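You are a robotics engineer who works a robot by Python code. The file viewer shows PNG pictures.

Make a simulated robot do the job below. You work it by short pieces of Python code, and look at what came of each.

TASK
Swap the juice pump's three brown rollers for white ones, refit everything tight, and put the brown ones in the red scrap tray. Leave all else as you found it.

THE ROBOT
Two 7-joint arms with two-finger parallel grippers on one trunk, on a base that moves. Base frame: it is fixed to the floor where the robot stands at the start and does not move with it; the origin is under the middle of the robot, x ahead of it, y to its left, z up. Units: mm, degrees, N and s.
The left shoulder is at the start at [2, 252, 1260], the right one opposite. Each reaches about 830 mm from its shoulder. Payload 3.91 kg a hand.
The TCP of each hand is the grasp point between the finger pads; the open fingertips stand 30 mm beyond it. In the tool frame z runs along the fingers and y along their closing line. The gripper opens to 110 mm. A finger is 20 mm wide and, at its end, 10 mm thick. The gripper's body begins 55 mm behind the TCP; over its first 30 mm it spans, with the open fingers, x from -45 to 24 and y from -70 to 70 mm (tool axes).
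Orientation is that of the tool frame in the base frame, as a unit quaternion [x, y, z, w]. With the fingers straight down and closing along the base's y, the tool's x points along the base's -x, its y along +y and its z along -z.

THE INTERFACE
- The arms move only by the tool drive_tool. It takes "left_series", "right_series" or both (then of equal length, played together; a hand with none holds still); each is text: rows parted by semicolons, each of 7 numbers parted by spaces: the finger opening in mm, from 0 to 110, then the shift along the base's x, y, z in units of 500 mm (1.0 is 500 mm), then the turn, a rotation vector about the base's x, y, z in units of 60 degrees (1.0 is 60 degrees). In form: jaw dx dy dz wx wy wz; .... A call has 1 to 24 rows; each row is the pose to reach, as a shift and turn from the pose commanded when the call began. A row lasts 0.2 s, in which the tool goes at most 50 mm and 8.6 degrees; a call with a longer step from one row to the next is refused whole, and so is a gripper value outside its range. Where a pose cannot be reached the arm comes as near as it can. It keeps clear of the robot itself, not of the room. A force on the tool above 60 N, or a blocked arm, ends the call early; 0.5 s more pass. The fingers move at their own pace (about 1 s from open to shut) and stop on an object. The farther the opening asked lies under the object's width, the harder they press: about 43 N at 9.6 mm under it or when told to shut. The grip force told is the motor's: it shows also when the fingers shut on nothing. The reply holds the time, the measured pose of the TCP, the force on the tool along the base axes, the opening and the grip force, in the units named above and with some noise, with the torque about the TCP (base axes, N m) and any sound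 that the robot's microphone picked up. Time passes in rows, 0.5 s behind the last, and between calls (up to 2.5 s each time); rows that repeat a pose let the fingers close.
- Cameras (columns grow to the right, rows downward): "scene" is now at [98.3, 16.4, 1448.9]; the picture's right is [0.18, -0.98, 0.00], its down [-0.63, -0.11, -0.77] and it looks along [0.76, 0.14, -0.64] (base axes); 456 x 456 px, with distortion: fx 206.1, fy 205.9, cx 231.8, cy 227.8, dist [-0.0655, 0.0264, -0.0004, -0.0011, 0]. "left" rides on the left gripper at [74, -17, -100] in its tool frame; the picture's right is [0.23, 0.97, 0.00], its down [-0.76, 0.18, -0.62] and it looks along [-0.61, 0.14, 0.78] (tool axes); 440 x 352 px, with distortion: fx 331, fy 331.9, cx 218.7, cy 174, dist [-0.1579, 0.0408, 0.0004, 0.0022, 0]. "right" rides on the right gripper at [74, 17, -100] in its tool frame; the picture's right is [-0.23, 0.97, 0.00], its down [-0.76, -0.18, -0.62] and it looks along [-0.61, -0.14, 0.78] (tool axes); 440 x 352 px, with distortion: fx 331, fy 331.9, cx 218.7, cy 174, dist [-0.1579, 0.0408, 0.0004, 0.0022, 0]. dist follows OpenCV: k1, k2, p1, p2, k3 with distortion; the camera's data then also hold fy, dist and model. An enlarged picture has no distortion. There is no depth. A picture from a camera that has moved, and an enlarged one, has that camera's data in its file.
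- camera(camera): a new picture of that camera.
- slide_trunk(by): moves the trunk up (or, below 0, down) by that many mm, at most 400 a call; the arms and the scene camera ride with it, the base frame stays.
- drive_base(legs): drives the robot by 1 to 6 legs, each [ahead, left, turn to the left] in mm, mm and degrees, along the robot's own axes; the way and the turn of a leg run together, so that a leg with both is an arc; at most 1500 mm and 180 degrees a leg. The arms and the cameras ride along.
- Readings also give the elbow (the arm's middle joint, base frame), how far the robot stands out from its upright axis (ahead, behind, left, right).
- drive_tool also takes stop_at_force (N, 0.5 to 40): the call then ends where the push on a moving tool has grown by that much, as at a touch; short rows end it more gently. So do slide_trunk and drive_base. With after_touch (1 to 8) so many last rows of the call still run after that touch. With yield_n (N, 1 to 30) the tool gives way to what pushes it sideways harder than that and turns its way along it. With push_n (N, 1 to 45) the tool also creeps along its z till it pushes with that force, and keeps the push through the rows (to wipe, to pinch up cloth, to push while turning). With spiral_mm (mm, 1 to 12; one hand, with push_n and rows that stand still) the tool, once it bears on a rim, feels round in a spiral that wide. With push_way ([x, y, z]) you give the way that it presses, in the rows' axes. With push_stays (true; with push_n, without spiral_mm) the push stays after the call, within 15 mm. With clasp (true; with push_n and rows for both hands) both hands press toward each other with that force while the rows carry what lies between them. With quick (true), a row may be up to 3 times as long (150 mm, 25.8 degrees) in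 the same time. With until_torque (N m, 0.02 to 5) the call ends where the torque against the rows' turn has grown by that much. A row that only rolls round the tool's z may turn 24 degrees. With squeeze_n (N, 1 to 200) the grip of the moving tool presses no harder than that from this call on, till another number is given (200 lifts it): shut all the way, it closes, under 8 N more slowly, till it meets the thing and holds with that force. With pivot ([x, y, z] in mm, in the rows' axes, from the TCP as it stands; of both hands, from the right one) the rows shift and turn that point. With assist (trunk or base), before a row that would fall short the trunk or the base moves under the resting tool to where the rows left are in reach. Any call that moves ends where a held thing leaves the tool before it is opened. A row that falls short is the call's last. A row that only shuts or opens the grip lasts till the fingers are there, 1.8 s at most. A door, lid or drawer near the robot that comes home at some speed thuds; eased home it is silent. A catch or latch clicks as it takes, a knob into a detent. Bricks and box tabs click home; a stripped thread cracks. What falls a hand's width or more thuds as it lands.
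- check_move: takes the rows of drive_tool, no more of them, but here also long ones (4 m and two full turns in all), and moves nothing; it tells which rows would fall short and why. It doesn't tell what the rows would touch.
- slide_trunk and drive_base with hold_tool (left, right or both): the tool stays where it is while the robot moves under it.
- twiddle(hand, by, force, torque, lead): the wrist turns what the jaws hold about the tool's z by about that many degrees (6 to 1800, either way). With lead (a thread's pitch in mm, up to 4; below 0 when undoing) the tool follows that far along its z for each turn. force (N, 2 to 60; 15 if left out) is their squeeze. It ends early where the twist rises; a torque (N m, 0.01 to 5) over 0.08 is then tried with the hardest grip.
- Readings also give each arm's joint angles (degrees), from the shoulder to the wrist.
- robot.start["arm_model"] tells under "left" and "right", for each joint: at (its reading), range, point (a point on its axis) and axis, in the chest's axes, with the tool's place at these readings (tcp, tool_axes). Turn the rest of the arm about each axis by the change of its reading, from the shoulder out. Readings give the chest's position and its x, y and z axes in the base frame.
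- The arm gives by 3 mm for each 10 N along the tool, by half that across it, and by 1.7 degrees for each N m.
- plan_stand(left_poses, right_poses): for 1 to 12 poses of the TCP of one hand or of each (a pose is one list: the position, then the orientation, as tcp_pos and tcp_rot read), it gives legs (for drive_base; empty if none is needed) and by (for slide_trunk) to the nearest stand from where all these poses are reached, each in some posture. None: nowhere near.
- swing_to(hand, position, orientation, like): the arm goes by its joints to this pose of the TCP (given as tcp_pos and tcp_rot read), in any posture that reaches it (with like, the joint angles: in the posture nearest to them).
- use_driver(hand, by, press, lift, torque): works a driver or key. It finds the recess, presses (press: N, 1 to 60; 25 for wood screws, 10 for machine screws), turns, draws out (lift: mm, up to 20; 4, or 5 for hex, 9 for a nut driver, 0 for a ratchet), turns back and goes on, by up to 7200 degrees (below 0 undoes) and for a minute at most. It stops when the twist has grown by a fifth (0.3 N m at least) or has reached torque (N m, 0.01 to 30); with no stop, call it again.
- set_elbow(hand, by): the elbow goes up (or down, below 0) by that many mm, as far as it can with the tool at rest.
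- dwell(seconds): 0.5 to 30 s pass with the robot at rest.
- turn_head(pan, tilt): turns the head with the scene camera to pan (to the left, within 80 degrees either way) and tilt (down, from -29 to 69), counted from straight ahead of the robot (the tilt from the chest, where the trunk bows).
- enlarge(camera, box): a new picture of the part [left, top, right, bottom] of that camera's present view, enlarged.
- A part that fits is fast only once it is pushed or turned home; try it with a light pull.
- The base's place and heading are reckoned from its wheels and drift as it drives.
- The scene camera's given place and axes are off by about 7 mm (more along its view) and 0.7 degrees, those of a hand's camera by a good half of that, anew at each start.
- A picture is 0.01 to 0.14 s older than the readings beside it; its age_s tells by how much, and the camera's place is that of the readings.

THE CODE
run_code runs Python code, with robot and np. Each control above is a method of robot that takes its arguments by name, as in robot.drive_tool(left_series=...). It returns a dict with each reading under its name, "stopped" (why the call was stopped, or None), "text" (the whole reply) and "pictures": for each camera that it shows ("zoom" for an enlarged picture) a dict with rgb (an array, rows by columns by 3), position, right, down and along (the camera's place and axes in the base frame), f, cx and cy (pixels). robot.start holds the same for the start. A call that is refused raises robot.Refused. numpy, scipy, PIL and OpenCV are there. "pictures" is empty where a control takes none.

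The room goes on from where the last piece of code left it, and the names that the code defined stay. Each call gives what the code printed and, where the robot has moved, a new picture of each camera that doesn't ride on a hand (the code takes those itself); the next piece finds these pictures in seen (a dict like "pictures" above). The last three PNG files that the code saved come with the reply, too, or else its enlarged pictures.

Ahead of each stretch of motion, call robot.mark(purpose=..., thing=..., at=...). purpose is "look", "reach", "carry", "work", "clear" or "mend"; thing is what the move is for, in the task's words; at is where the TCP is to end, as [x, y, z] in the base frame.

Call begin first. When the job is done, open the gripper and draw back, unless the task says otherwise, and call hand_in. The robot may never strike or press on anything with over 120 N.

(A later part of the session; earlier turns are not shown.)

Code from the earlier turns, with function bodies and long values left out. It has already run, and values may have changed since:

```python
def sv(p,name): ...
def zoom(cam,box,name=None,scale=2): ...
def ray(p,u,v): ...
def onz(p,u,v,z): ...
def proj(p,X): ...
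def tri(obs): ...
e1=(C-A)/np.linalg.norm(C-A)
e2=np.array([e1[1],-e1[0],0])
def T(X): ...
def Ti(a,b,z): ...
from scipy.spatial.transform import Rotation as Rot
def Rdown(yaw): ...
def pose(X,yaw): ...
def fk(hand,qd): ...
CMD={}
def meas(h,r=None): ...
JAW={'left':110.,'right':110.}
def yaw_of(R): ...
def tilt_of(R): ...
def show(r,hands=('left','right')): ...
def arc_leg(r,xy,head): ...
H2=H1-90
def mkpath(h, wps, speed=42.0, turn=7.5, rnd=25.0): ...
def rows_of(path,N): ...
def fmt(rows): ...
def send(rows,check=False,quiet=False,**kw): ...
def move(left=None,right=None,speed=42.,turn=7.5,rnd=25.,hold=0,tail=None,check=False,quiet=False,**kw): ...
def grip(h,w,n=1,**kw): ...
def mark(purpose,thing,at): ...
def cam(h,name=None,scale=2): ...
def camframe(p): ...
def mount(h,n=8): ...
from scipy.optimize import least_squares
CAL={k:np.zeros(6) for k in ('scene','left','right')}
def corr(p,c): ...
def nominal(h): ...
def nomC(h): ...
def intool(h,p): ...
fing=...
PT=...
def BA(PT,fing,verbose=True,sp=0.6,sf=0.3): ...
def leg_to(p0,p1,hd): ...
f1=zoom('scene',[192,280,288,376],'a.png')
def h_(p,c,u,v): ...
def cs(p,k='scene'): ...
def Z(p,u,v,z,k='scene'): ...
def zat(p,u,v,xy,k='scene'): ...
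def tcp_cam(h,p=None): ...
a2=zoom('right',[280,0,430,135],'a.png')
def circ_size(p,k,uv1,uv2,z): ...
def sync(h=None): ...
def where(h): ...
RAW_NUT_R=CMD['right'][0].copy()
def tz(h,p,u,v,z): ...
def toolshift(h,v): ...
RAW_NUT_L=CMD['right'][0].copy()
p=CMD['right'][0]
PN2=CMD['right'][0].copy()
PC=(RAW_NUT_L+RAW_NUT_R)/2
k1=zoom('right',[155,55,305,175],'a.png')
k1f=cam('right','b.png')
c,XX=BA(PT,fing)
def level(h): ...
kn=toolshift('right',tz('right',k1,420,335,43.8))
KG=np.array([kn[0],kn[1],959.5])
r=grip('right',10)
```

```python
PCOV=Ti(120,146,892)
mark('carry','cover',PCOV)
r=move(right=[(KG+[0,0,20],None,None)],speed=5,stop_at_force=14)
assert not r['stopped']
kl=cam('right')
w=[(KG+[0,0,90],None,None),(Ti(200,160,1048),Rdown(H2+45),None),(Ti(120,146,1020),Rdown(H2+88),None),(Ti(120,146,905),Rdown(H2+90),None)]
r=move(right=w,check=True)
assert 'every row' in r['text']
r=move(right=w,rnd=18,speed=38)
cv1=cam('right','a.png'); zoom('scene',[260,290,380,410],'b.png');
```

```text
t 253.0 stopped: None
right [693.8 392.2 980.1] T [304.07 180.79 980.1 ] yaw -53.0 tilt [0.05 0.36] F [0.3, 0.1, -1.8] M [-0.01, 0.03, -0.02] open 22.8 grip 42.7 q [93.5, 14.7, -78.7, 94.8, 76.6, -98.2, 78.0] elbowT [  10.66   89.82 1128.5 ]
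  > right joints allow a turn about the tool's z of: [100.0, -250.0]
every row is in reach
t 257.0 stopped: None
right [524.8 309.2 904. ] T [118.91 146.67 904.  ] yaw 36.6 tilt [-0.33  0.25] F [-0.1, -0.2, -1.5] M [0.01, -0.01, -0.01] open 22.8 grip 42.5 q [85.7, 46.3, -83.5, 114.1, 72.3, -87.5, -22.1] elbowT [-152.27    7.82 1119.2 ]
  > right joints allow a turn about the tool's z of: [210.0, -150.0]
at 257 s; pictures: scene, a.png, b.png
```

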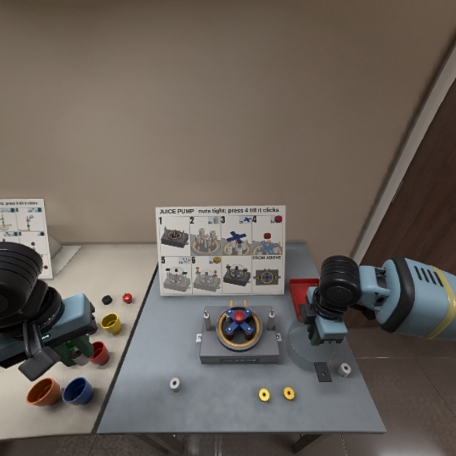

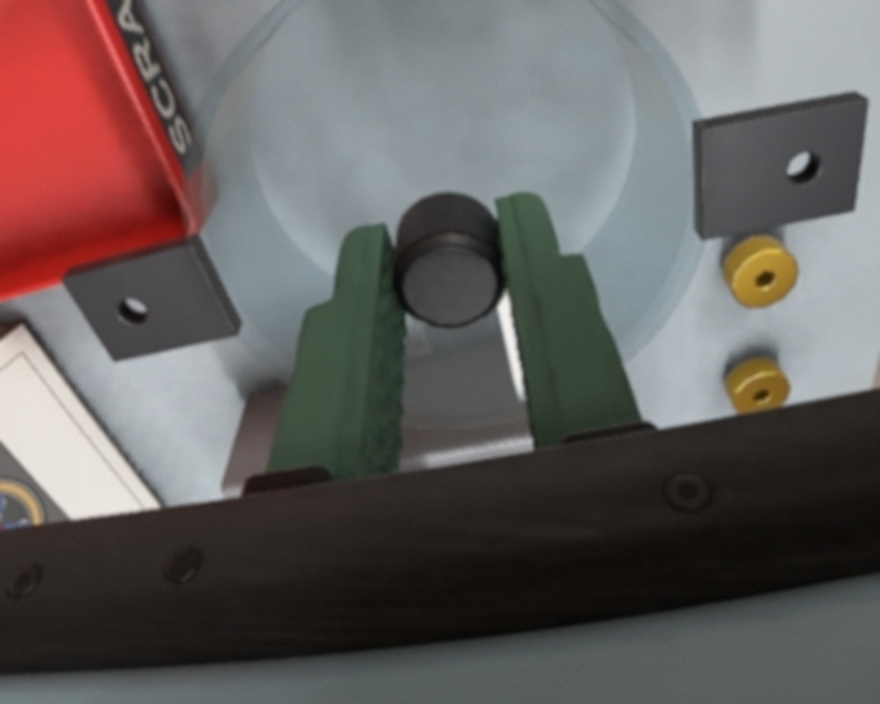

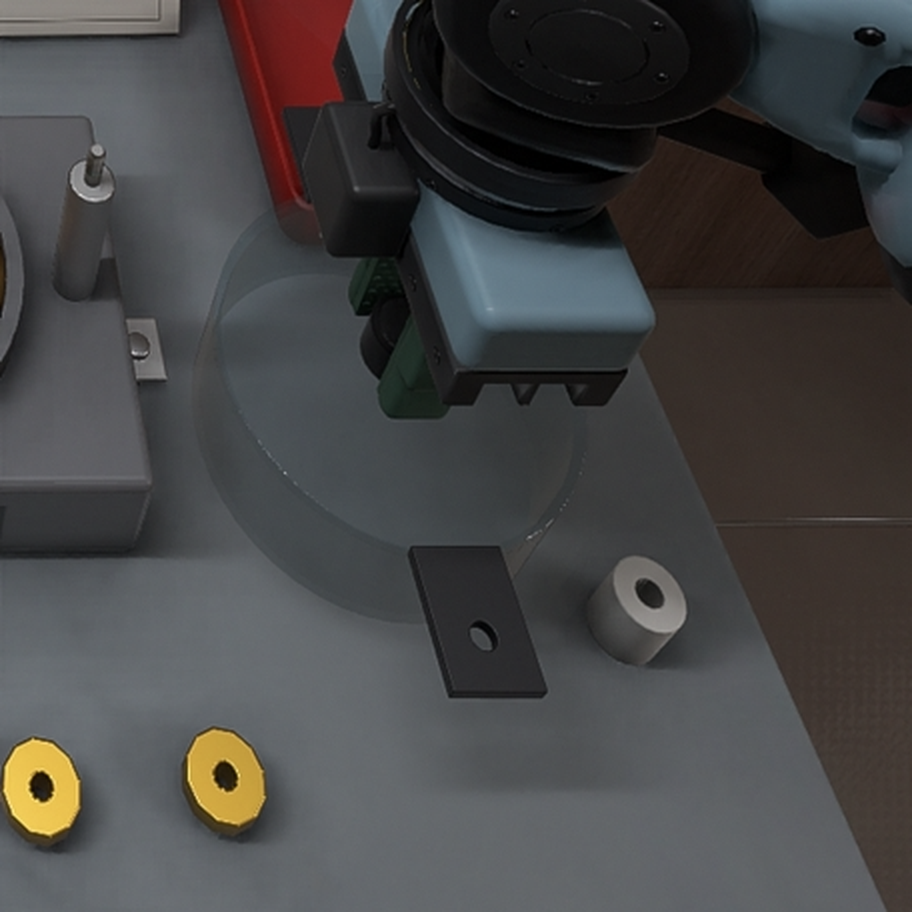

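```python
r=move(right=[(Ti(120,146,880),None,None)],speed=4,stop_at_force=4)
where('right'); PCOV=CMD['right'][0].copy()
cs1=zoom('scene',[212,295,268,351],'a.png')
```

```text
t 259.0 stopped: stopped in row 7 (right hand): the force on the tool changed by as much as was asked; the commanded pose now lies on the row's line, as far along as the tool got
right [523.6 308.8 887.7] T [117.71 146.28 887.7 ] yaw 37.1 tilt [-0.25  0.04] F [0.9, -0.5, 0.8] M [-0.11, -0.01, -0.03] open 22.8 grip 42.9 q [84.2, 45.9, -84.2, 113.1, 70.4, -86.1, -22.7] elbowT [-154.69    3.53 1107.6 ]
  > right joints allow a turn about the tool's z of: [210.0, -150.0]
  > stopped in row 7 (right hand): the force on the tool changed by as much as was asked; the commanded pose now lies on the row's line, as far along as the tool got
right cmd [118.85 146.15 888.06] read [117.71 146.28 887.7 ] cam [119.98 146.02 888.42] tilt [-0.25  0.04] [-0.25  0.03] yaw 37.1 37.0
at 259 s; pictures: scene, a.png
```

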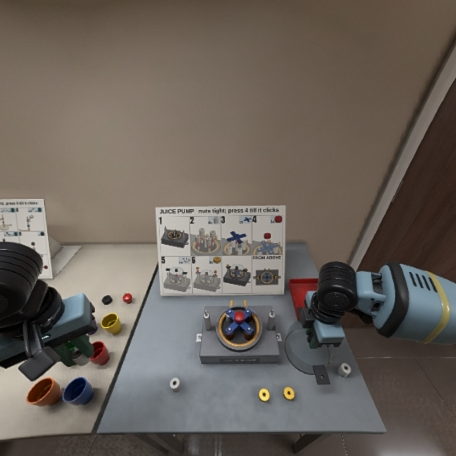

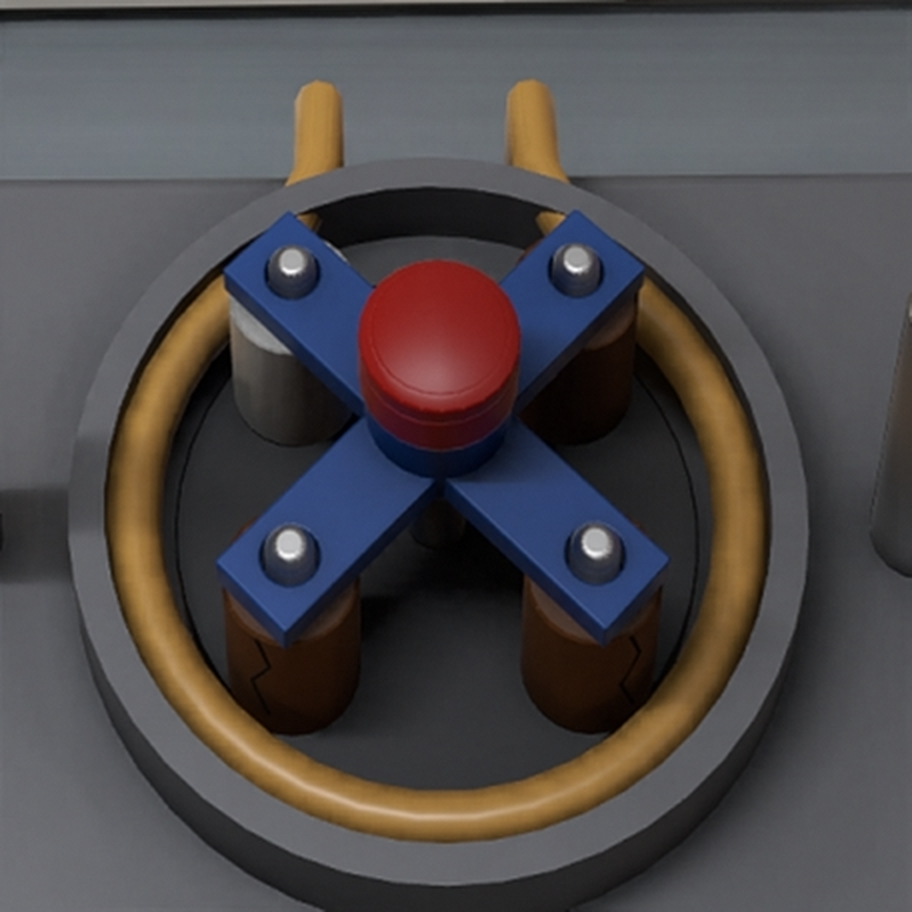

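```python
PINS={'FR':Z(cs1,597,545,895.2),'FL':Z(cs1,290,547,895.2),'BR':Z(cs1,577,262,895.2),'BL':Z(cs1,292,264,895.2)}
for k,v in PINS.items(): print(k,T(v))
PX=np.mean(list(PINS.values()),0); print('centre',T(PX))
ct=zat(cs1,439,334,PX);print('cap top',T(ct),'dia',np.linalg.norm(Z(cs1,358,340,ct[2]-2)-Z(cs1,520,340,ct[2]-2)))
print('cap bottom',T(zat(cs1,439,451,PX-e2*12)),'hub bottom',T(zat(cs1,439,477,PX-e2*11.7)))
print('hole centre',T(zat(cs1,290,558,PINS['FL'])))
print('roller bottom',T(zat(cs1,294,733,PINS['FL']-e2*11)),'roller top',T(zat(cs1,590,644,PINS['FR']-e2*11)))
for z in (860,865,870): print(z,'tube in',T(Z(cs1,165,515,z-4)),T(Z(cs1,712,515,z-4)),'tube top front',T(Z(cs1,440,815,z)),'tube out',T(Z(cs1,109,515,z-4)),'ring',T(Z(cs1,68,510,z)),T(Z(cs1,808,510,z)),T(Z(cs1,440,884,z)),T(Z(cs1,438,158,z)))
print('arm corners',[T(Z(cs1,u,v,892)) for u,v in [(217,568),(285,631),(670,564),(604,628),(644,268),(578,210),(289,211),(224,272)]])
```

```text
FR [280.71 157.65 895.2 ]
FL [329.25 156.99 895.2 ]
BR [281.3  206.13 895.2 ]
BL [329.83 205.45 895.2 ]
centre [305.27 181.56 895.2 ]
cap top [305.52 181.57 914.68] dia 26.07912935509774
cap bottom [305.55 169.57 901.14] hub bottom [305.42 169.86 892.63]
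hole centre [329.29 156.99 891.78]
roller bottom [328.89 146.01 857.43] roller top [282.03 146.84 885.76]
860 tube in [351.73 182.48 856.  ] [257.81 183.13 856.  ] tube top front [305.48 132.53 860.  ] tube out [361.36 182.41 856.  ] ring [368.1  181.14 860.  ] [241.81 182.02 860.  ] [305.67 122.4  860.  ] [303.69 248.59 860.  ]
865 tube in [351.42 179.86 861.  ] [258.36 180.51 861.  ] tube top front [305.59 130.36 865.  ] tube out [360.96 179.8  861.  ] ring [367.64 178.52 865.  ] [242.52 179.39 865.  ] [305.78 120.33 865.  ] [303.82 245.34 865.  ]
870 tube in [351.11 177.25 866.  ] [258.91 177.89 866.  ] tube top front [305.71 128.19 870.  ] tube out [360.56 177.18 866.  ] ring [367.17 175.9  870.  ] [243.22 176.76 870.  ] [305.89 118.25 870.  ] [303.95 242.1  870.  ]
arm corners [array([340.82, 155.21, 892.  ]), array([329.85, 145.47, 892.  ]), array([269.1 , 156.35, 892.  ]), array([280.14, 146.29, 892.  ]), array([269.67, 207.05, 892.  ]), array([280.38, 217.88, 892.  ]), array([330.61, 217.38, 892.  ]), array([341.51, 205.85, 892.  ])]
at 259 s; pictures: none, as the robot has not moved
```

```python
COV_R=CMD['right'][1]
mark('clear','cover',PCOV+[0,0,25])
r=grip('right',38,quiet=True)
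cvp=cam('right')
mark('reach','red cap',[PX[0],PX[1],933.5])
r=move(right=[(PCOV+[0,0,30],Rdown(H2+88),40),(Ti(165,158,990),Rdown(H2+55),42),([PX[0],PX[1],990],Rdown(H2+5),None),([PX[0],PX[1],958],Rdown(H2),None)],turn=8)
where('right')
c1=zoom('right',[155,55,305,175],'a.png'); c1f=cam('right','b.png')
```

```text
t 262.8 stopped: None
right [696.5 392.5 958.5] T [306.42 182.16 958.5 ] yaw -53.5 tilt [0.15 0.05] F [-1.1, 0.4, -0.1] M [-0.03, 0.05, 0.01] open 42.0 grip 0.0 q [89.5, 13.8, -77.3, 93.6, 72.1, -98.7, 77.1] elbowT [  17.06   85.73 1109.7 ]
  > right joints allow a turn about the tool's z of: [100.0, -250.0]
right cmd [305.27 181.56 958.  ] read [306.42 182.16 958.5 ] cam [307.13 182.82 958.37] tilt [0.15 0.05] [0.14 0.  ] yaw -53.5 -53.5
at 263 s; pictures: scene, a.png, b.png
```

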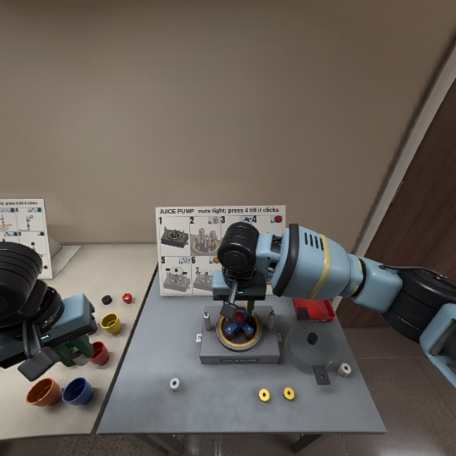

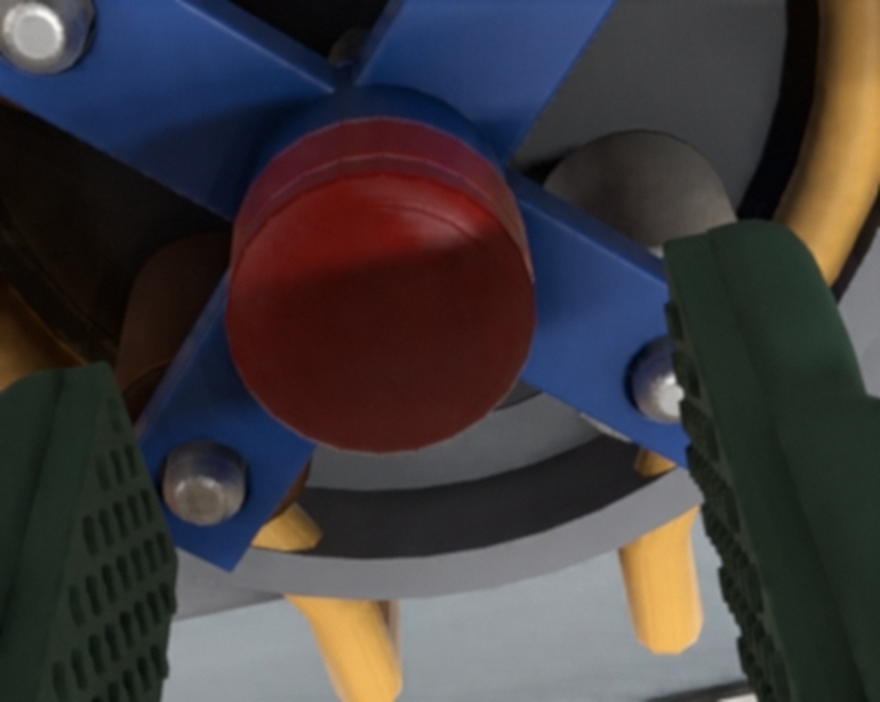

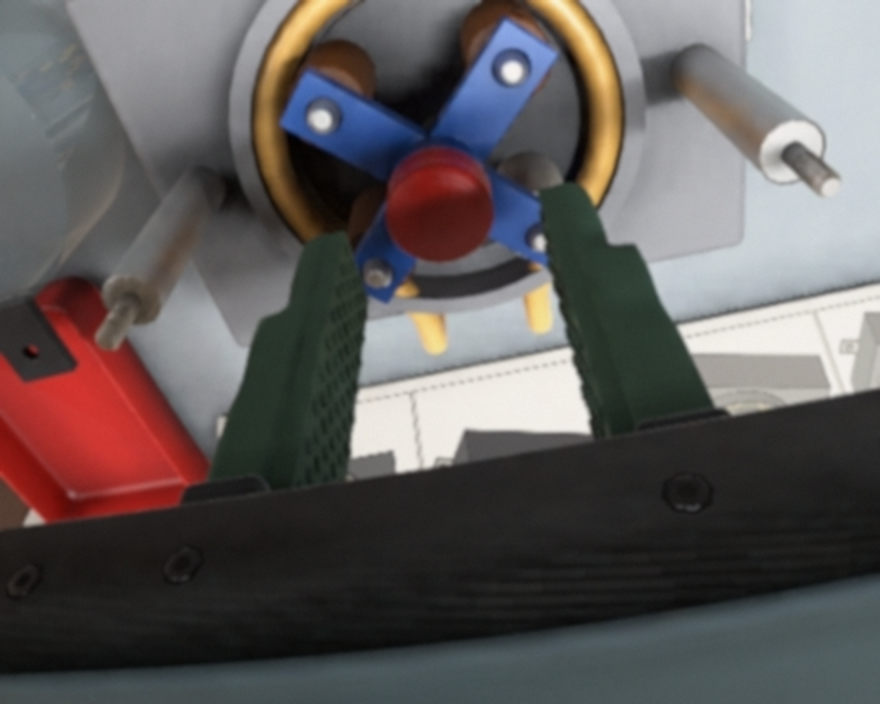

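```python
def circfit(h,p,pts,z):
    P=np.array([tz(h,p,u,v,z) for u,v in pts])[:,:2]
    Amat=np.c_[2*P,np.ones(len(P))]; s=np.linalg.lstsq(Amat,(P**2).sum(1),rcond=None)[0]
    rad=np.sqrt(s[2]+s[0]**2+s[1]**2); return np.array([s[0],s[1],z]),2*rad,np.std(np.linalg.norm(P-s[:2],axis=1))
for z in (44,45,46,47): print(circfit('right',c1,[(226,310),(536,310),(381,452),(378,156),(270,413),(495,408),(275,198),(488,200)],z))
# tool-frame place of the fixed landmarks
for nm,uv,z in (('FR',(c1,34,33),895.2),('BR',(c1,203,492),895.2),('FL',(c1f,513,71),895.2),('studL',(c1f,831,186),939.2),('studR',(c1f,108,339),939.2)):
    x=tz('right',*uv,958.4-z); print(nm,x,T(toolshift('right',x)))
```

```text
(array([ 2.01, -1.47, 44.  ]), np.float64(27.029522009793883), np.float64(0.2497234361951727))
(array([ 1.51, -1.59, 45.  ]), np.float64(27.215641032632), np.float64(0.2514429738883519))
(array([ 1.02, -1.7 , 46.  ]), np.float64(27.40176005547014), np.float64(0.2531625115815276))
(array([ 0.52, -1.81, 47.  ]), np.float64(27.58787907830824), np.float64(0.2548820492747073))
FR [ 25.62 -26.96  63.2 ] [278.32 155.94 894.8 ]
BR [-23.04 -26.01  63.2 ] [279.26 204.59 894.8 ]
FL [26.45 22.56 63.2 ] [327.83 155.11 894.8 ]
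studL [ 3.79 81.29 19.2 ] [386.56 177.77 938.8 ]
studR [  1.84 -83.42  19.2 ] [221.85 179.72 938.8 ]
at 263 s; pictures: none, as the robot has not moved
```

```python
tg=toolshift('right',[1.5,-1.6,0]); CAPG=np.array([tg[0],tg[1],933.0])
r=move(right=[(CAPG,None,36)],speed=18)
r=grip('right',10); where('right')
cg=zoom('right',[155,80,305,200],'a.png'); cgf=cam('right')
mark('work','red cap',CAPG+[0,0,22])
r=move(right=[(CAPG+[0,0,22],None,None)],speed=4)
cg2=zoom('right',[155,80,305,200],'b.png'); zoom('scene',[212,295,268,351],'c.png');
```

```text
t 263.7 stopped: None
right [694.1 394.5 932.5] T [305.69 179.13 932.5 ] yaw -53.5 tilt [0.15 0.05] F [0.9, -0.6, -0.3] M [0.01, -0.02, 0.0] open 36.3 grip 0.1 q [87.2, 14.3, -78.7, 93.4, 69.9, -96.6, 76.6] elbowT [  12.62   80.81 1096.2 ]
  > right joints allow a turn about the tool's z of: [100.0, -250.0]
t 264.2 stopped: None
right [694.9 393.3 932.5] T [305.61 180.57 932.5 ] yaw -53.5 tilt [0.15 0.05] F [2.7, 1.1, -0.6] M [-0.01, -0.04, 0.03] open 24.8 grip 43.3 q [87.2, 14.3, -78.7, 93.4, 69.9, -96.6, 76.6] elbowT [  12.62   80.81 1096.2 ]
  > right joints allow a turn about the tool's z of: [100.0, -250.0]
right cmd [303.67 180.06 933.  ] read [305.61 180.57 932.5 ] cam [305.94 180.35 932.36] tilt [0.15 0.05] [0.2  0.12] yaw -53.5 -53.4
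t 265.9 stopped: None
right [692.7 393.4 954. ] T [303.91 179.17 954.  ] yaw -53.5 tilt [ 0.1  -0.05] F [0.6, -0.3, -0.6] M [0.04, -0.02, 0.01] open 24.8 grip 42.9 q [88.8, 14.3, -77.1, 94.4, 71.6, -98.9, 77.2] elbowT [  10.31   87.95 1106.8 ]
  > right joints allow a turn about the tool's z of: [100.0, -250.0]
  > heard: pop
at 266 s; pictures: scene, a.png, b.png, c.png
```

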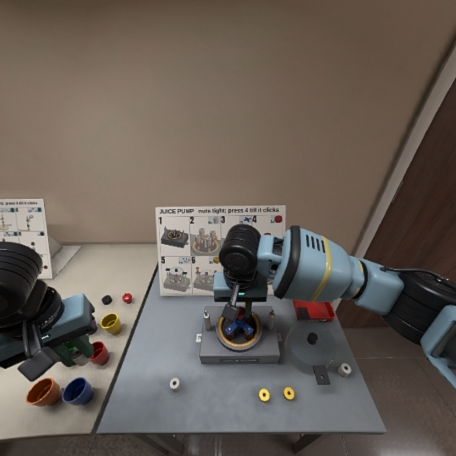

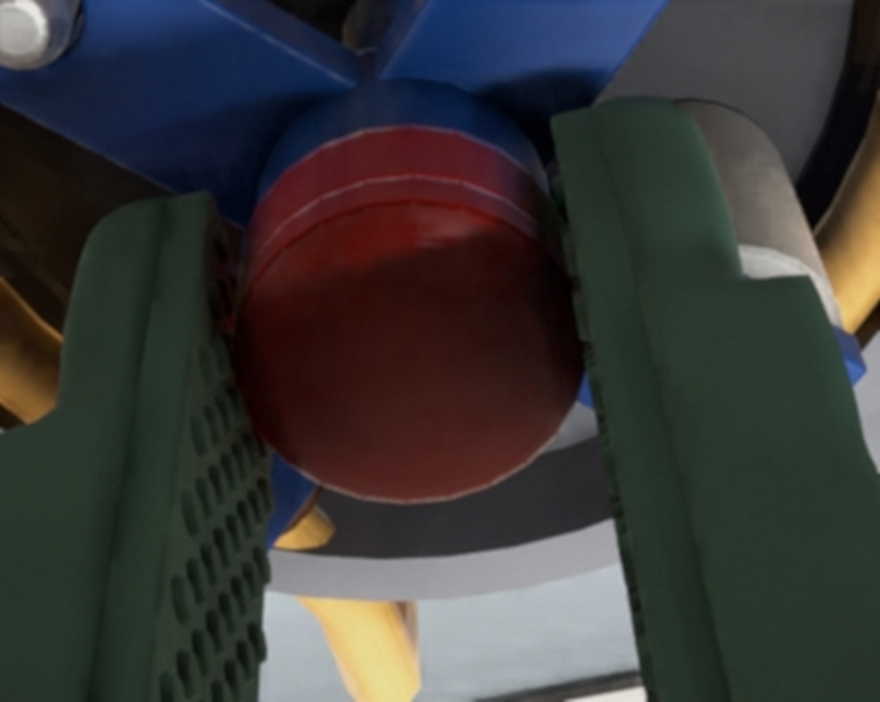

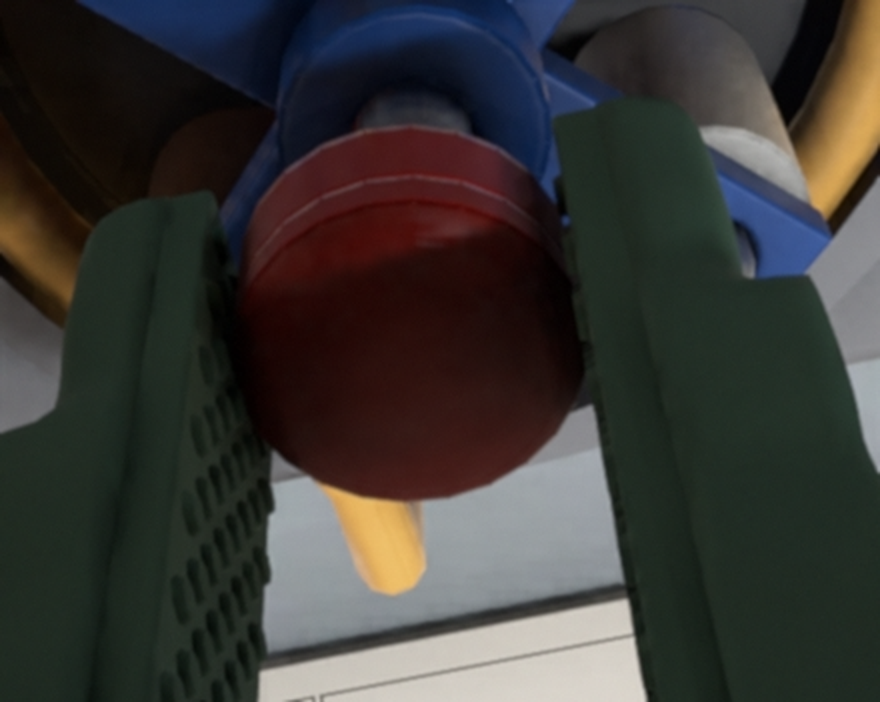

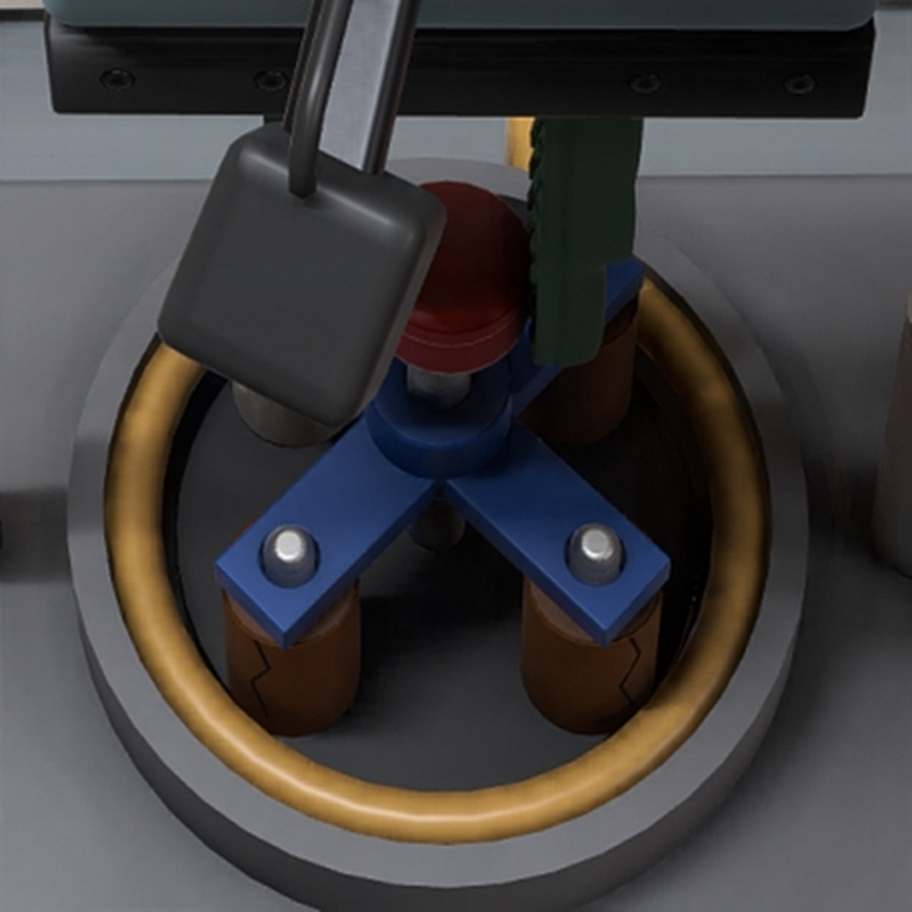

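```python
mark('carry','red cap',Ti(308,42,831))
p=CMD['right'][0]
r=move(right=[(p+[0,0,8],None,None),(Ti(308,70,955),None,None),(Ti(308,42,915),None,None),(Ti(308,42,840),None,None)],rnd=30)
r=move(right=[(Ti(308,42,823),None,None)],speed=4,stop_at_force=3)
where('right'); PCAP=CMD['right'][0].copy(); assert r['stopped']
mark('clear','red cap',PCAP+[0,0,25])
r=grip('right',40,quiet=True)
cpp=zoom('right',[155,80,305,200],'c.png')
mark('reach','blue cross',[PX[0],PX[1],923.5])
r=move(right=[(PCAP+[0,0,60],None,None),(Ti(306,80,958),None,None),([PX[0],PX[1],962],None,None),([PX[0],PX[1],948],Rdown(H2),None)],rnd=25)
where('right')
x1=zoom('right',[125,10,325,170],'a.png'); x1f=cam('right','b.png')
```

```text
t 267.7 stopped: None
right [614.1 506.4 840. ] T [308.17  41.59 840.  ] yaw -53.5 tilt [ 0.1  -0.05] F [-0.6, -0.1, -0.6] M [0.01, -0.01, 0.01] open 24.8 grip 42.5 q [77.9, 16.5, -93.2, 112.0, 58.7, -90.2, 97.0] elbowT [   0.54   52.29 1043.9 ]
  > right joints allow a turn about the tool's z of: [100.0, -280.0]
t 269.2 stopped: stopped in row 5 (right hand): the force on the tool changed by as much as was asked; the commanded pose now lies on the row's line, as far along as the tool got
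right [616.1 507.4 829.2] T [310.38  41.98 829.2 ] yaw -53.5 tilt [0.15 0.05] F [1.0, 0.3, 0.6] M [0.02, -0.03, 0.05] open 24.8 grip 42.7 q [77.1, 16.4, -93.8, 111.1, 57.6, -89.4, 96.5] elbowT [   1.11   50.35 1038.5 ]
  > right joints allow a turn about the tool's z of: [100.0, -280.0]
  > stopped in row 5 (right hand): the force on the tool changed by as much as was asked; the commanded pose now lies on the row's line, as far along as the tool got
right cmd [310.15  42.05 829.52] read [310.38  41.98 829.2 ] cam [309.92  42.13 829.84] tilt [0.15 0.05] [0.13 0.03] yaw -53.5 -53.4
t 271.5 stopped: None
right [694.5 391.4 950.7] T [304.16 181.85 950.7 ] yaw -53.5 tilt [0.05 0.1 ] F [-0.5, -1.1, -0.6] M [0.02, -0.02, 0.01] open 40.1 grip 0.2 q [90.3, 14.7, -79.7, 93.7, 73.2, -96.4, 77.1] elbowT [  12.7    85.73 1114.2 ]
  > right joints allow a turn about the tool's z of: [100.0, -250.0]
right cmd [305.27 181.56 948.  ] read [304.16 181.85 950.7 ] cam [303.48 182.65 949.02] tilt [0.05 0.1 ] [0.01 0.07] yaw -53.5 -53.5
at 271 s; pictures: scene, c.png, a.png, b.png
```

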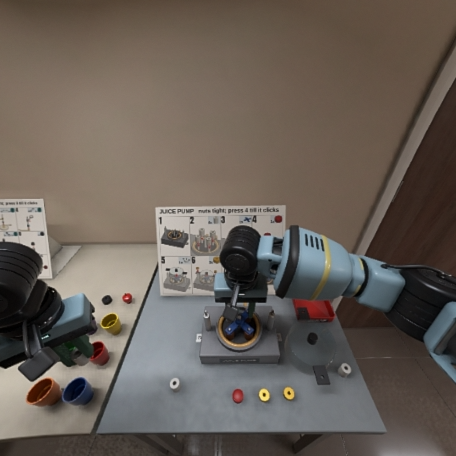

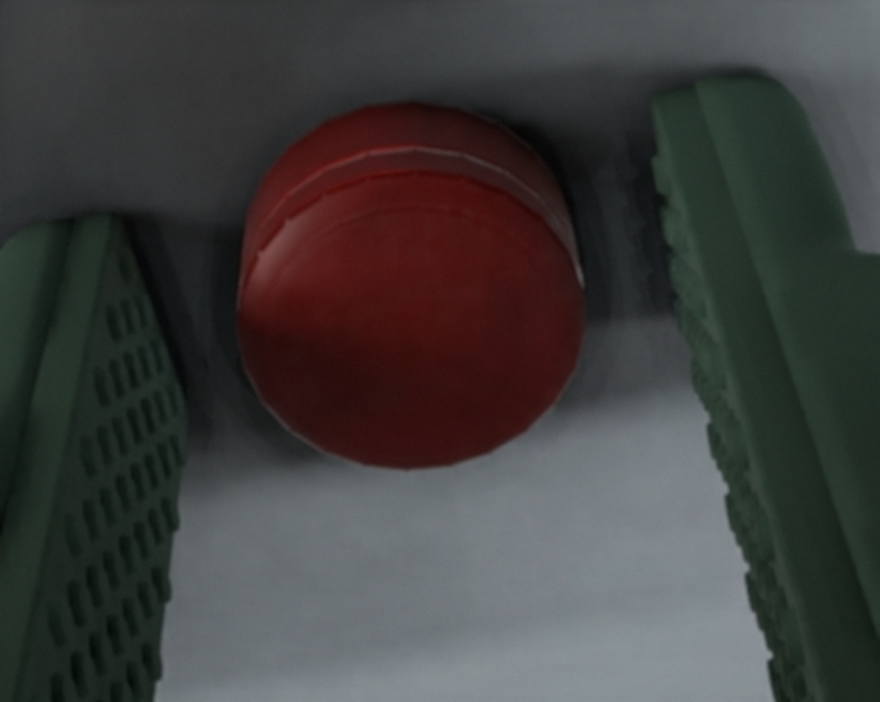

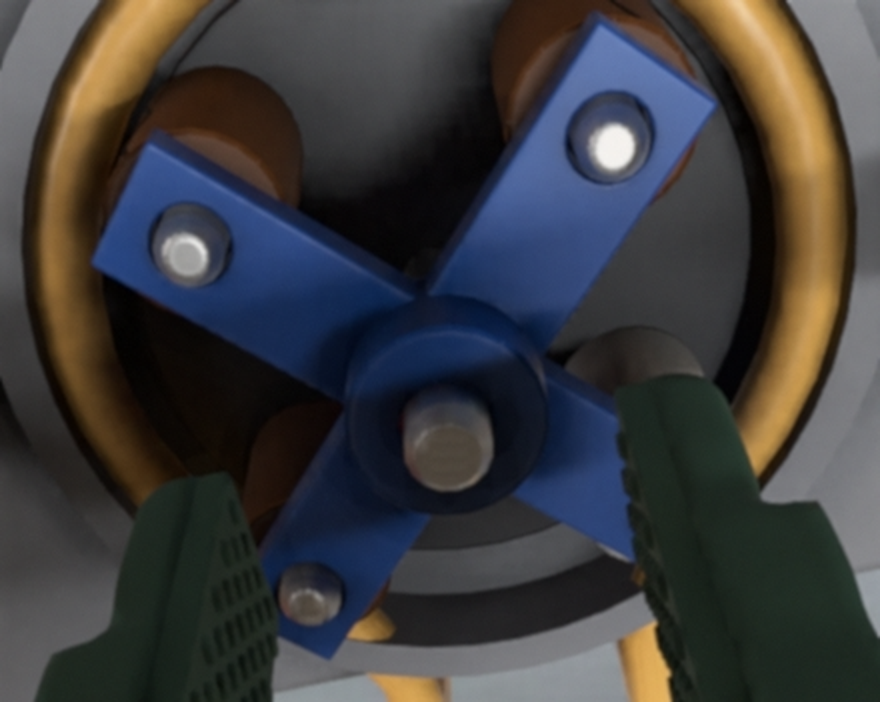

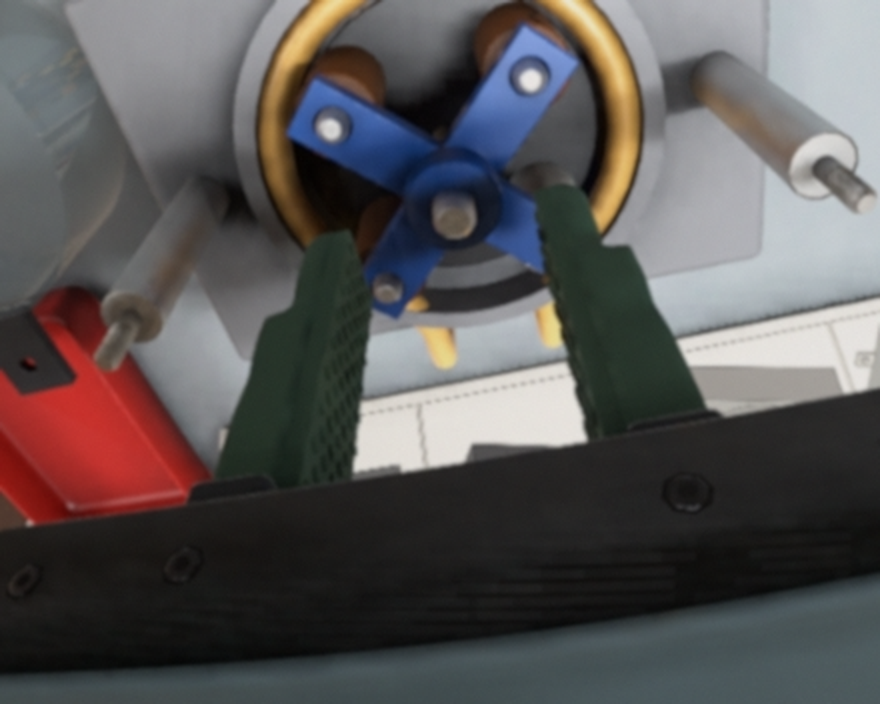

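```python
MODEL={'FR':(-24.3,-24.3,0),'FL':(24.3,-24.3,0),'BR':(-24.3,24.3,0),'BL':(24.3,24.3,0),'sL':(82.5,0,43.5),'sR':(-82.5,0,43.5)}  # along e1, e2, up from pin tops
def pumpfit(h,obs,model=None,verbose=True):
    # pump's place (centre at pin-top height) in base axes from the TCP, and its yaw against e1; tool taken as the readings' orientation
    model=model or MODEL; R=CMD[h][1]
    rays=[]
    for k,p,u,v in obs:
        o,d=ray(corr(intool(h,p),CAL[h]),u/2,v/2); rays.append((k,R.apply(o),R.apply(d)))
    def pt(x,k):
        a,b,c_=model[k]; return x[:3]+Rot.from_euler('z',x[3],degrees=True).apply(a*e1+b*e2)+[0,0,c_]
    s=least_squares(lambda x:np.concatenate([np.cross(pt(x,k)-o,d) for k,o,d in rays]),[0,0,-50,0])
    if verbose: print('rel',s.x[:3],'inT %.2f %.2f'%(s.x[:3]@e1,s.x[:3]@e2),'yaw %.2f'%s.x[3],'res',np.linalg.norm(s.fun.reshape(-1,3),axis=1),'abs',T(CMD[h][0]+s.x[:3]))
    return s.x
ob=[('FR',x1,184,255),('FL',x1,611,146),('BR',x1,309,602)]
f=pumpfit('right',ob)
f2_=pumpfit('right',ob+[('sL',x1f,866,202),('sR',x1f,106,362)])
f3_=pumpfit('right',[('sL',x1f,866,202),('sR',x1f,106,362)])
for z in (38,40,42,44): print('shaft top',tz('right',x1,447,458,z))
for z in (46,48,50): print('hub',circfit('right',x1,[(347,415),(548,410),(447,513),(447,325),(378,487),(517,484)],z))
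for z in (20,22,24,26): print(z,circfit('right',cg,[(408,177),(410,502),(300,211),(520,213),(288,463),(530,460)],z),circfit('right',cpp,[(410,149),(410,469),(237,315),(585,312),(288,430),(530,428)],z))
```

```text
rel [  0.14   2.54 -52.96] inT 1.63 -1.96 yaw 0.83 res [0.07 0.05 0.06] abs [306.9  179.6  895.04]
rel [  0.16   2.53 -54.03] inT 1.63 -1.93 yaw 1.01 res [0.34 0.43 0.5  0.54 0.6 ] abs [306.91 179.62 893.97]
rel [  0.05   3.09 -54.22] inT 1.88 -2.45 yaw 0.96 res [0. 0.] abs [307.15 179.11 893.78]
shaft top [ 1.91  1.81 38.  ]
shaft top [ 0.87  1.62 40.  ]
shaft top [-0.17  1.43 42.  ]
shaft top [-1.21  1.24 44.  ]
hub (array([ 2.19,  2.06, 46.  ]), np.float64(23.68770885428261), np.float64(0.11118924459539788))
hub (array([ 1.21,  1.88, 48.  ]), np.float64(24.009493529158114), np.float64(0.1126996901662117))
hub (array([ 0.23,  1.71, 50.  ]), np.float64(24.331278204033616), np.float64(0.11421013573702747))
20 (array([-1.44, -0.22, 20.  ]), np.float64(28.282996246984286), np.float64(0.1549243075789115)) (array([ 1.06,  0.54, 20.  ]), np.float64(26.889120064642142), np.float64(0.3879405751396634))
22 (array([-2.69, -0.47, 22.  ]), np.float64(28.749608104822027), np.float64(0.1574802432496715)) (array([-0.15,  0.3 , 22.  ]), np.float64(27.332735803208838), np.float64(0.39434080483653594))
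24 (array([-3.94, -0.72, 24.  ]), np.float64(29.21621996265979), np.float64(0.16003617892043046)) (array([-1.36,  0.06, 24.  ]), np.float64(27.776351541775533), np.float64(0.40074103453341314))
26 (array([-5.19, -0.97, 26.  ]), np.float64(29.682831820497533), np.float64(0.16259211459119144)) (array([-2.56, -0.18, 26.  ]), np.float64(28.219967280342225), np.float64(0.4071412642302873))
at 271 s; pictures: none, as the robot has not moved
```

```python
tg=CMD['right'][0]+f[:3]; XG=np.array([tg[0],tg[1],922.])
r=move(right=[(XG+[0,0,7],None,33)],speed=18,quiet=True)
r=send({'right':[[33,0,0,-2.5*k,0,0,0] for k in range(1,5)]+[[33,0,0,0.8,0,0,0]]},stop_at_force=2.5,after_touch=1)
where('right')
x2=zoom('right',[125,30,325,190],'a.png')
```

```text
t 273.9 stopped: None
right [692.6 394.2 936.8] T [304.3  178.47 936.8 ] yaw -53.5 tilt [0.15 0.05] F [-1.0, 0.4, -0.1] M [-0.01, 0.01, -0.02] open 32.9 grip 0.1 q [89.5, 14.7, -81.1, 93.7, 72.3, -94.8, 77.5] elbowT [   9.57   83.91 1108.5 ]
  > right joints allow a turn about the tool's z of: [100.0, -250.0]
  > a touch in row 3; it went on from row 5
right cmd [306.9 179.6 929.8] read [304.3  178.47 936.8 ] cam [305.18 179.99 936.58] tilt [0.15 0.05] [0.07 0.05] yaw -53.5 -53.5
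at 274 s; pictures: scene, a.png
```

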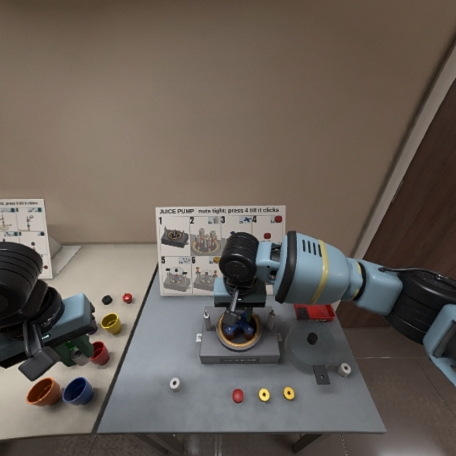

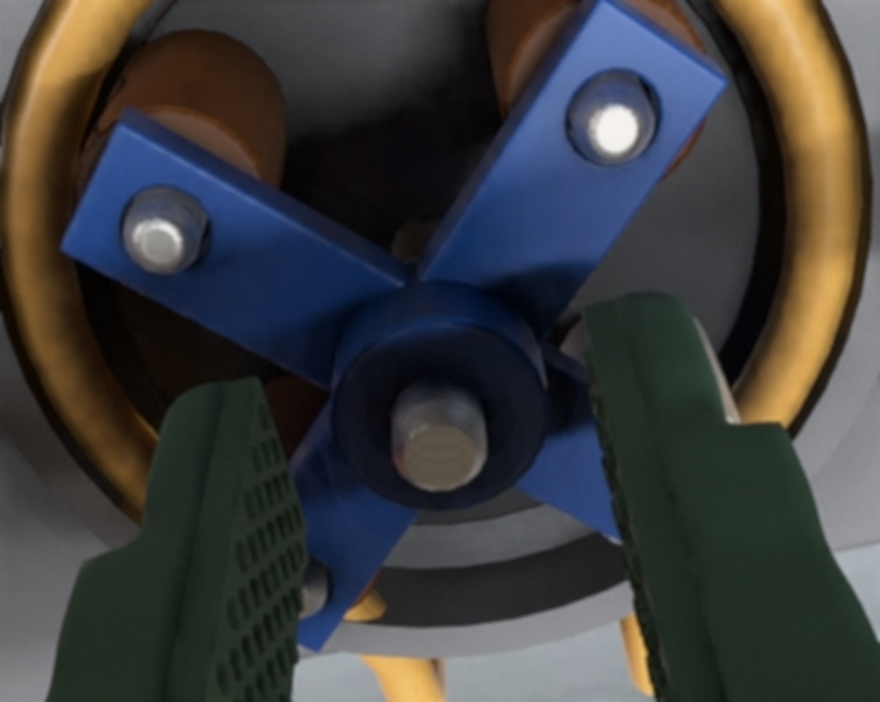

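```python
sync('right')
f=pumpfit('right',[('FR',x2,157,241),('FL',x2,614,130)])
for z in (33,35,37): print('hub',circfit('right',x2,[(332,418),(550,412),(440,511),(438,320),(365,486),(516,483)],z))
print('shaft',tz('right',x2,438,457,26.5))
CMD['right']=(CMD['right'][0],Rdown(H2))
```

```text
rel [  0.47  -1.09 -39.46] inT -0.27 1.15 yaw 0.46 res [0. 0.] abs [304.47 180.38 897.22]
hub (array([-1.35,  0.26, 33.  ]), np.float64(23.91818710936233), np.float64(0.05135275403503301))
hub (array([-2.48,  0.04, 35.  ]), np.float64(24.274571041872544), np.float64(0.052117916392221))
hub (array([-3.61, -0.18, 37.  ]), np.float64(24.63095497438275), np.float64(0.05288307874940773))
shaft [-2.   -0.26 26.5 ]
at 274 s; pictures: none, as the robot has not moved
```

```python
XG=toolshift('right',[-1.3,0.1,10.6])
r=move(right=[(XG,None,None)],speed=12,quiet=True)
r=grip('right',10); where('right')
xg=zoom('right',[125,30,325,190],'a.png'); xgf=cam('right')
mark('carry','blue cross',Ti(385,42,840))
r=move(right=[(XG+[0,0,14],None,None)],speed=4,stop_at_force=10)
xg2=zoom('right',[125,30,325,190],'b.png'); zoom('scene',[212,295,268,351],'c.png');
```

```text
t 275.4 stopped: None
right [694.3 392.5 926.4] T [304.66 180.85 926.4 ] yaw -53.5 tilt [ 0.1  -0.05] F [0.7, 0.0, -0.4] M [0.0, 0.0, 0.01] open 22.7 grip 42.5 q [88.7, 14.4, -81.7, 92.6, 71.4, -93.9, 76.8] elbowT [  11.55   83.76 1103.4 ]
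  > right joints allow a turn about the tool's z of: [100.0, -250.0]
right cmd [304.84 180.53 926.09] read [304.66 180.85 926.4 ] cam [306.69 181.64 925.86] tilt [ 0.1  -0.05] [0.03 0.05] yaw -53.5 -53.3
t 276.7 stopped: None
right [695.  393.1 939.6] T [305.57 180.79 939.6 ] yaw -53.5 tilt [ 0.1  -0.05] F [-0.6, 0.3, -0.5] M [0.01, 0.01, -0.01] open 22.7 grip 43.1 q [89.6, 14.4, -80.7, 93.3, 72.4, -95.3, 77.2] elbowT [  11.35   84.36 1109.5 ]
  > right joints allow a turn about the tool's z of: [100.0, -250.0]
at 277 s; pictures: scene, a.png, b.png, c.png
```

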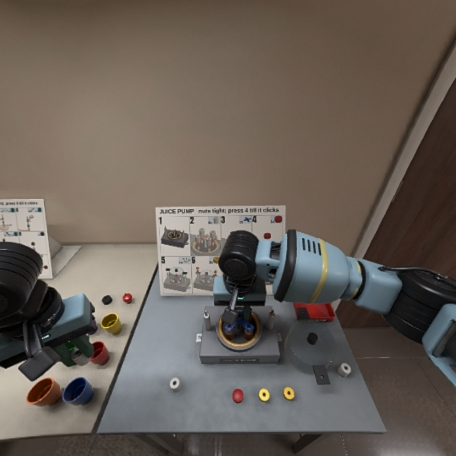

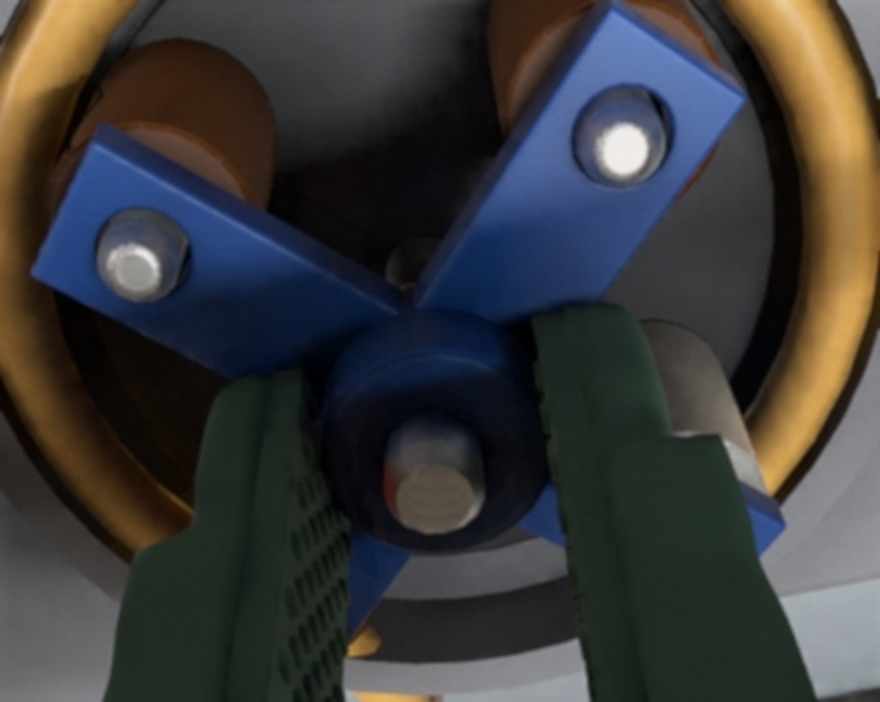

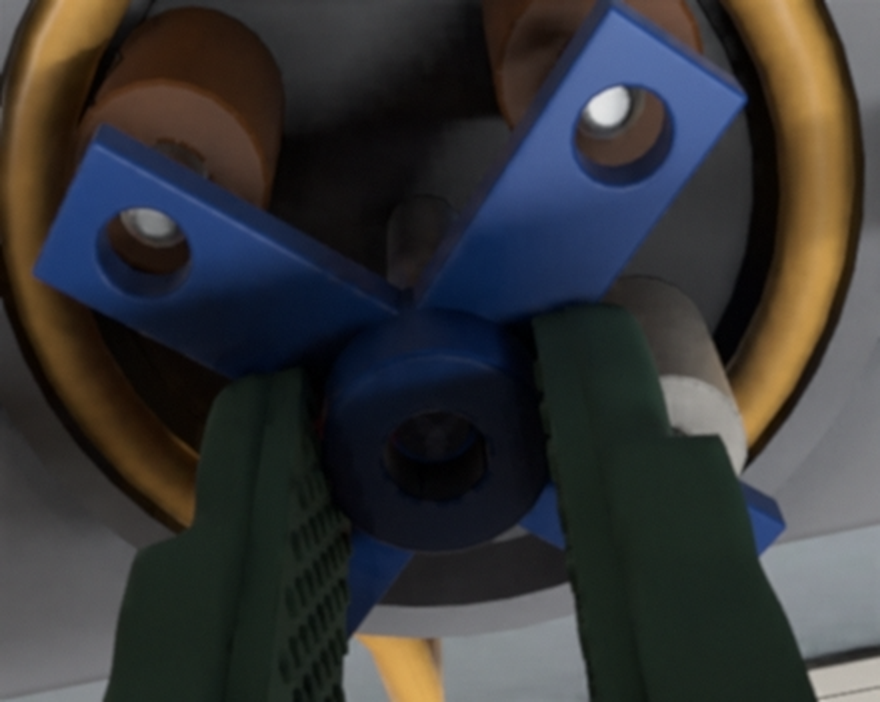

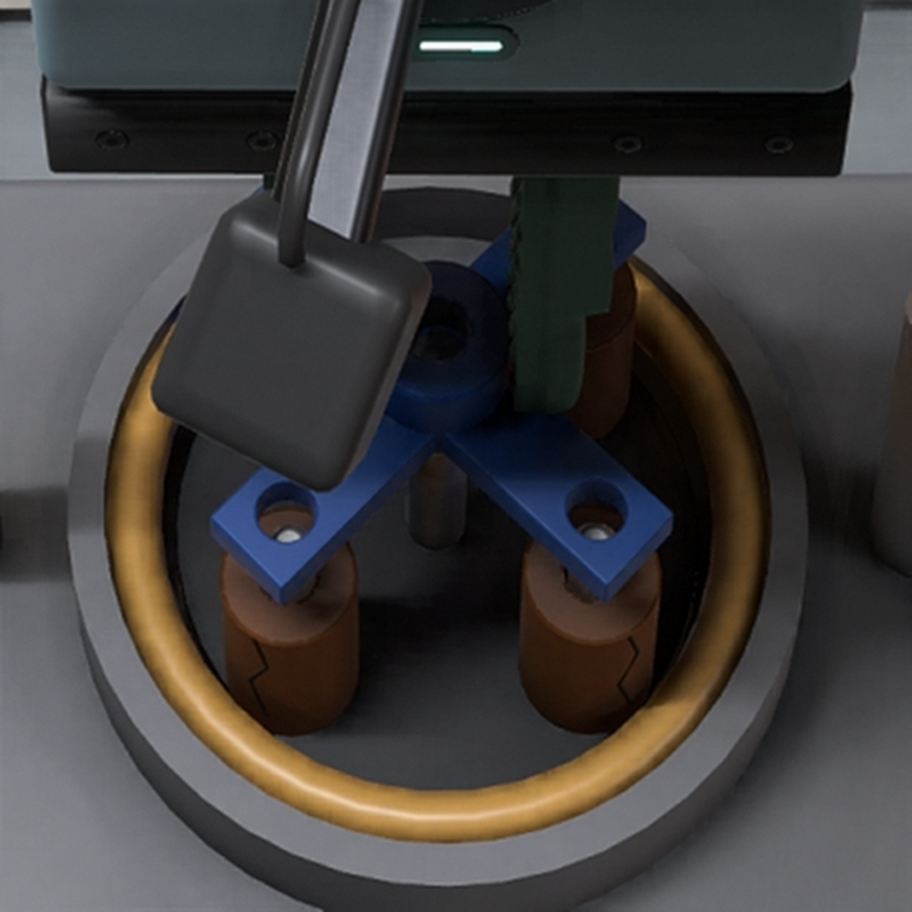

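```python
p=CMD['right'][0]
r=move(right=[(p+[0,0,30],None,None),(Ti(335,95,972),None,None),(Ti(380,42,935),None,None),(Ti(380,42,849),None,None)],rnd=22)
r=move(right=[(Ti(380,42,832),None,None)],speed=4,stop_at_force=3)
where('right'); PCR=CMD['right'][0].copy(); assert r['stopped']
xp0=zoom('right',[125,30,325,190])
mark('clear','blue cross',PCR+[0,0,25])
r=grip('right',36,quiet=True)
xp=zoom('right',[125,30,325,190],'c.png')
P=PINS['FL']
mark('reach','front-left brown roller',[P[0],P[1],902])
r=move(right=[(PCR+[0,0,70],None,None),(Ti(345,95,955),None,None),([P[0],P[1],958],None,None),([P[0],P[1],936],Rdown(H2),None)],rnd=25)
where('right')
y1=zoom('right',[125,30,325,190],'a.png'); y1f=cam('right','b.png')
```

```text
t 278.7 stopped: None
right [671.5 550.4 847.9] T [380.49  40.49 847.9 ] yaw -53.5 tilt [0. 0.] F [-0.5, 0.0, -1.1] M [0.0, 0.04, 0.02] open 22.7 grip 43.0 q [78.9, 4.1, -92.8, 101.7, 60.6, -91.2, 98.5] elbowT [  73.06   64.17 1046.5 ]
  > right joints allow a turn about the tool's z of: [90.0, -280.0]
t 280.5 stopped: stopped in row 6 (right hand): the force on the tool changed by as much as was asked; the commanded pose now lies on the row's line, as far along as the tool got
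right [673.9 548.5 836.3] T [381.28  43.44 836.3 ] yaw -53.5 tilt [0.05 0.1 ] F [-0.1, 0.5, 0.2] M [-0.03, -0.01, 0.02] open 22.7 grip 42.6 q [77.9, 4.1, -93.5, 100.3, 59.4, -90.1, 97.7] elbowT [  73.15   54.65 1041.  ]
  > right joints allow a turn about the tool's z of: [100.0, -280.0]
  > stopped in row 6 (right hand): the force on the tool changed by as much as was asked; the commanded pose now lies on the row's line, as far along as the tool got
right cmd [381.33  43.69 836.11] read [381.28  43.44 836.3 ] cam [381.37  43.93 835.92] tilt [0.05 0.1 ] [ 0.12 -0.05] yaw -53.5 -53.4
t 282.8 stopped: None
right [697.8 425.8 937. ] T [327.32 156.2  937.  ] yaw -53.5 tilt [-0.05  0.15] F [-0.1, -0.4, 0.6] M [0.01, -0.01, -0.01] open 35.7 grip 0.1 q [88.1, 11.8, -81.1, 95.3, 71.2, -96.2, 81.6] elbowT [  27.72   80.44 1100.9 ]
  > right joints allow a turn about the tool's z of: [100.0, -250.0]
right cmd [329.25 156.99 936.  ] read [327.32 156.2  937.  ] cam [327.74 158.29 936.49] tilt [-0.05  0.15] [0.07 0.12] yaw -53.5 -53.4
at 283 s; pictures: scene, c.png, a.png, b.png
```

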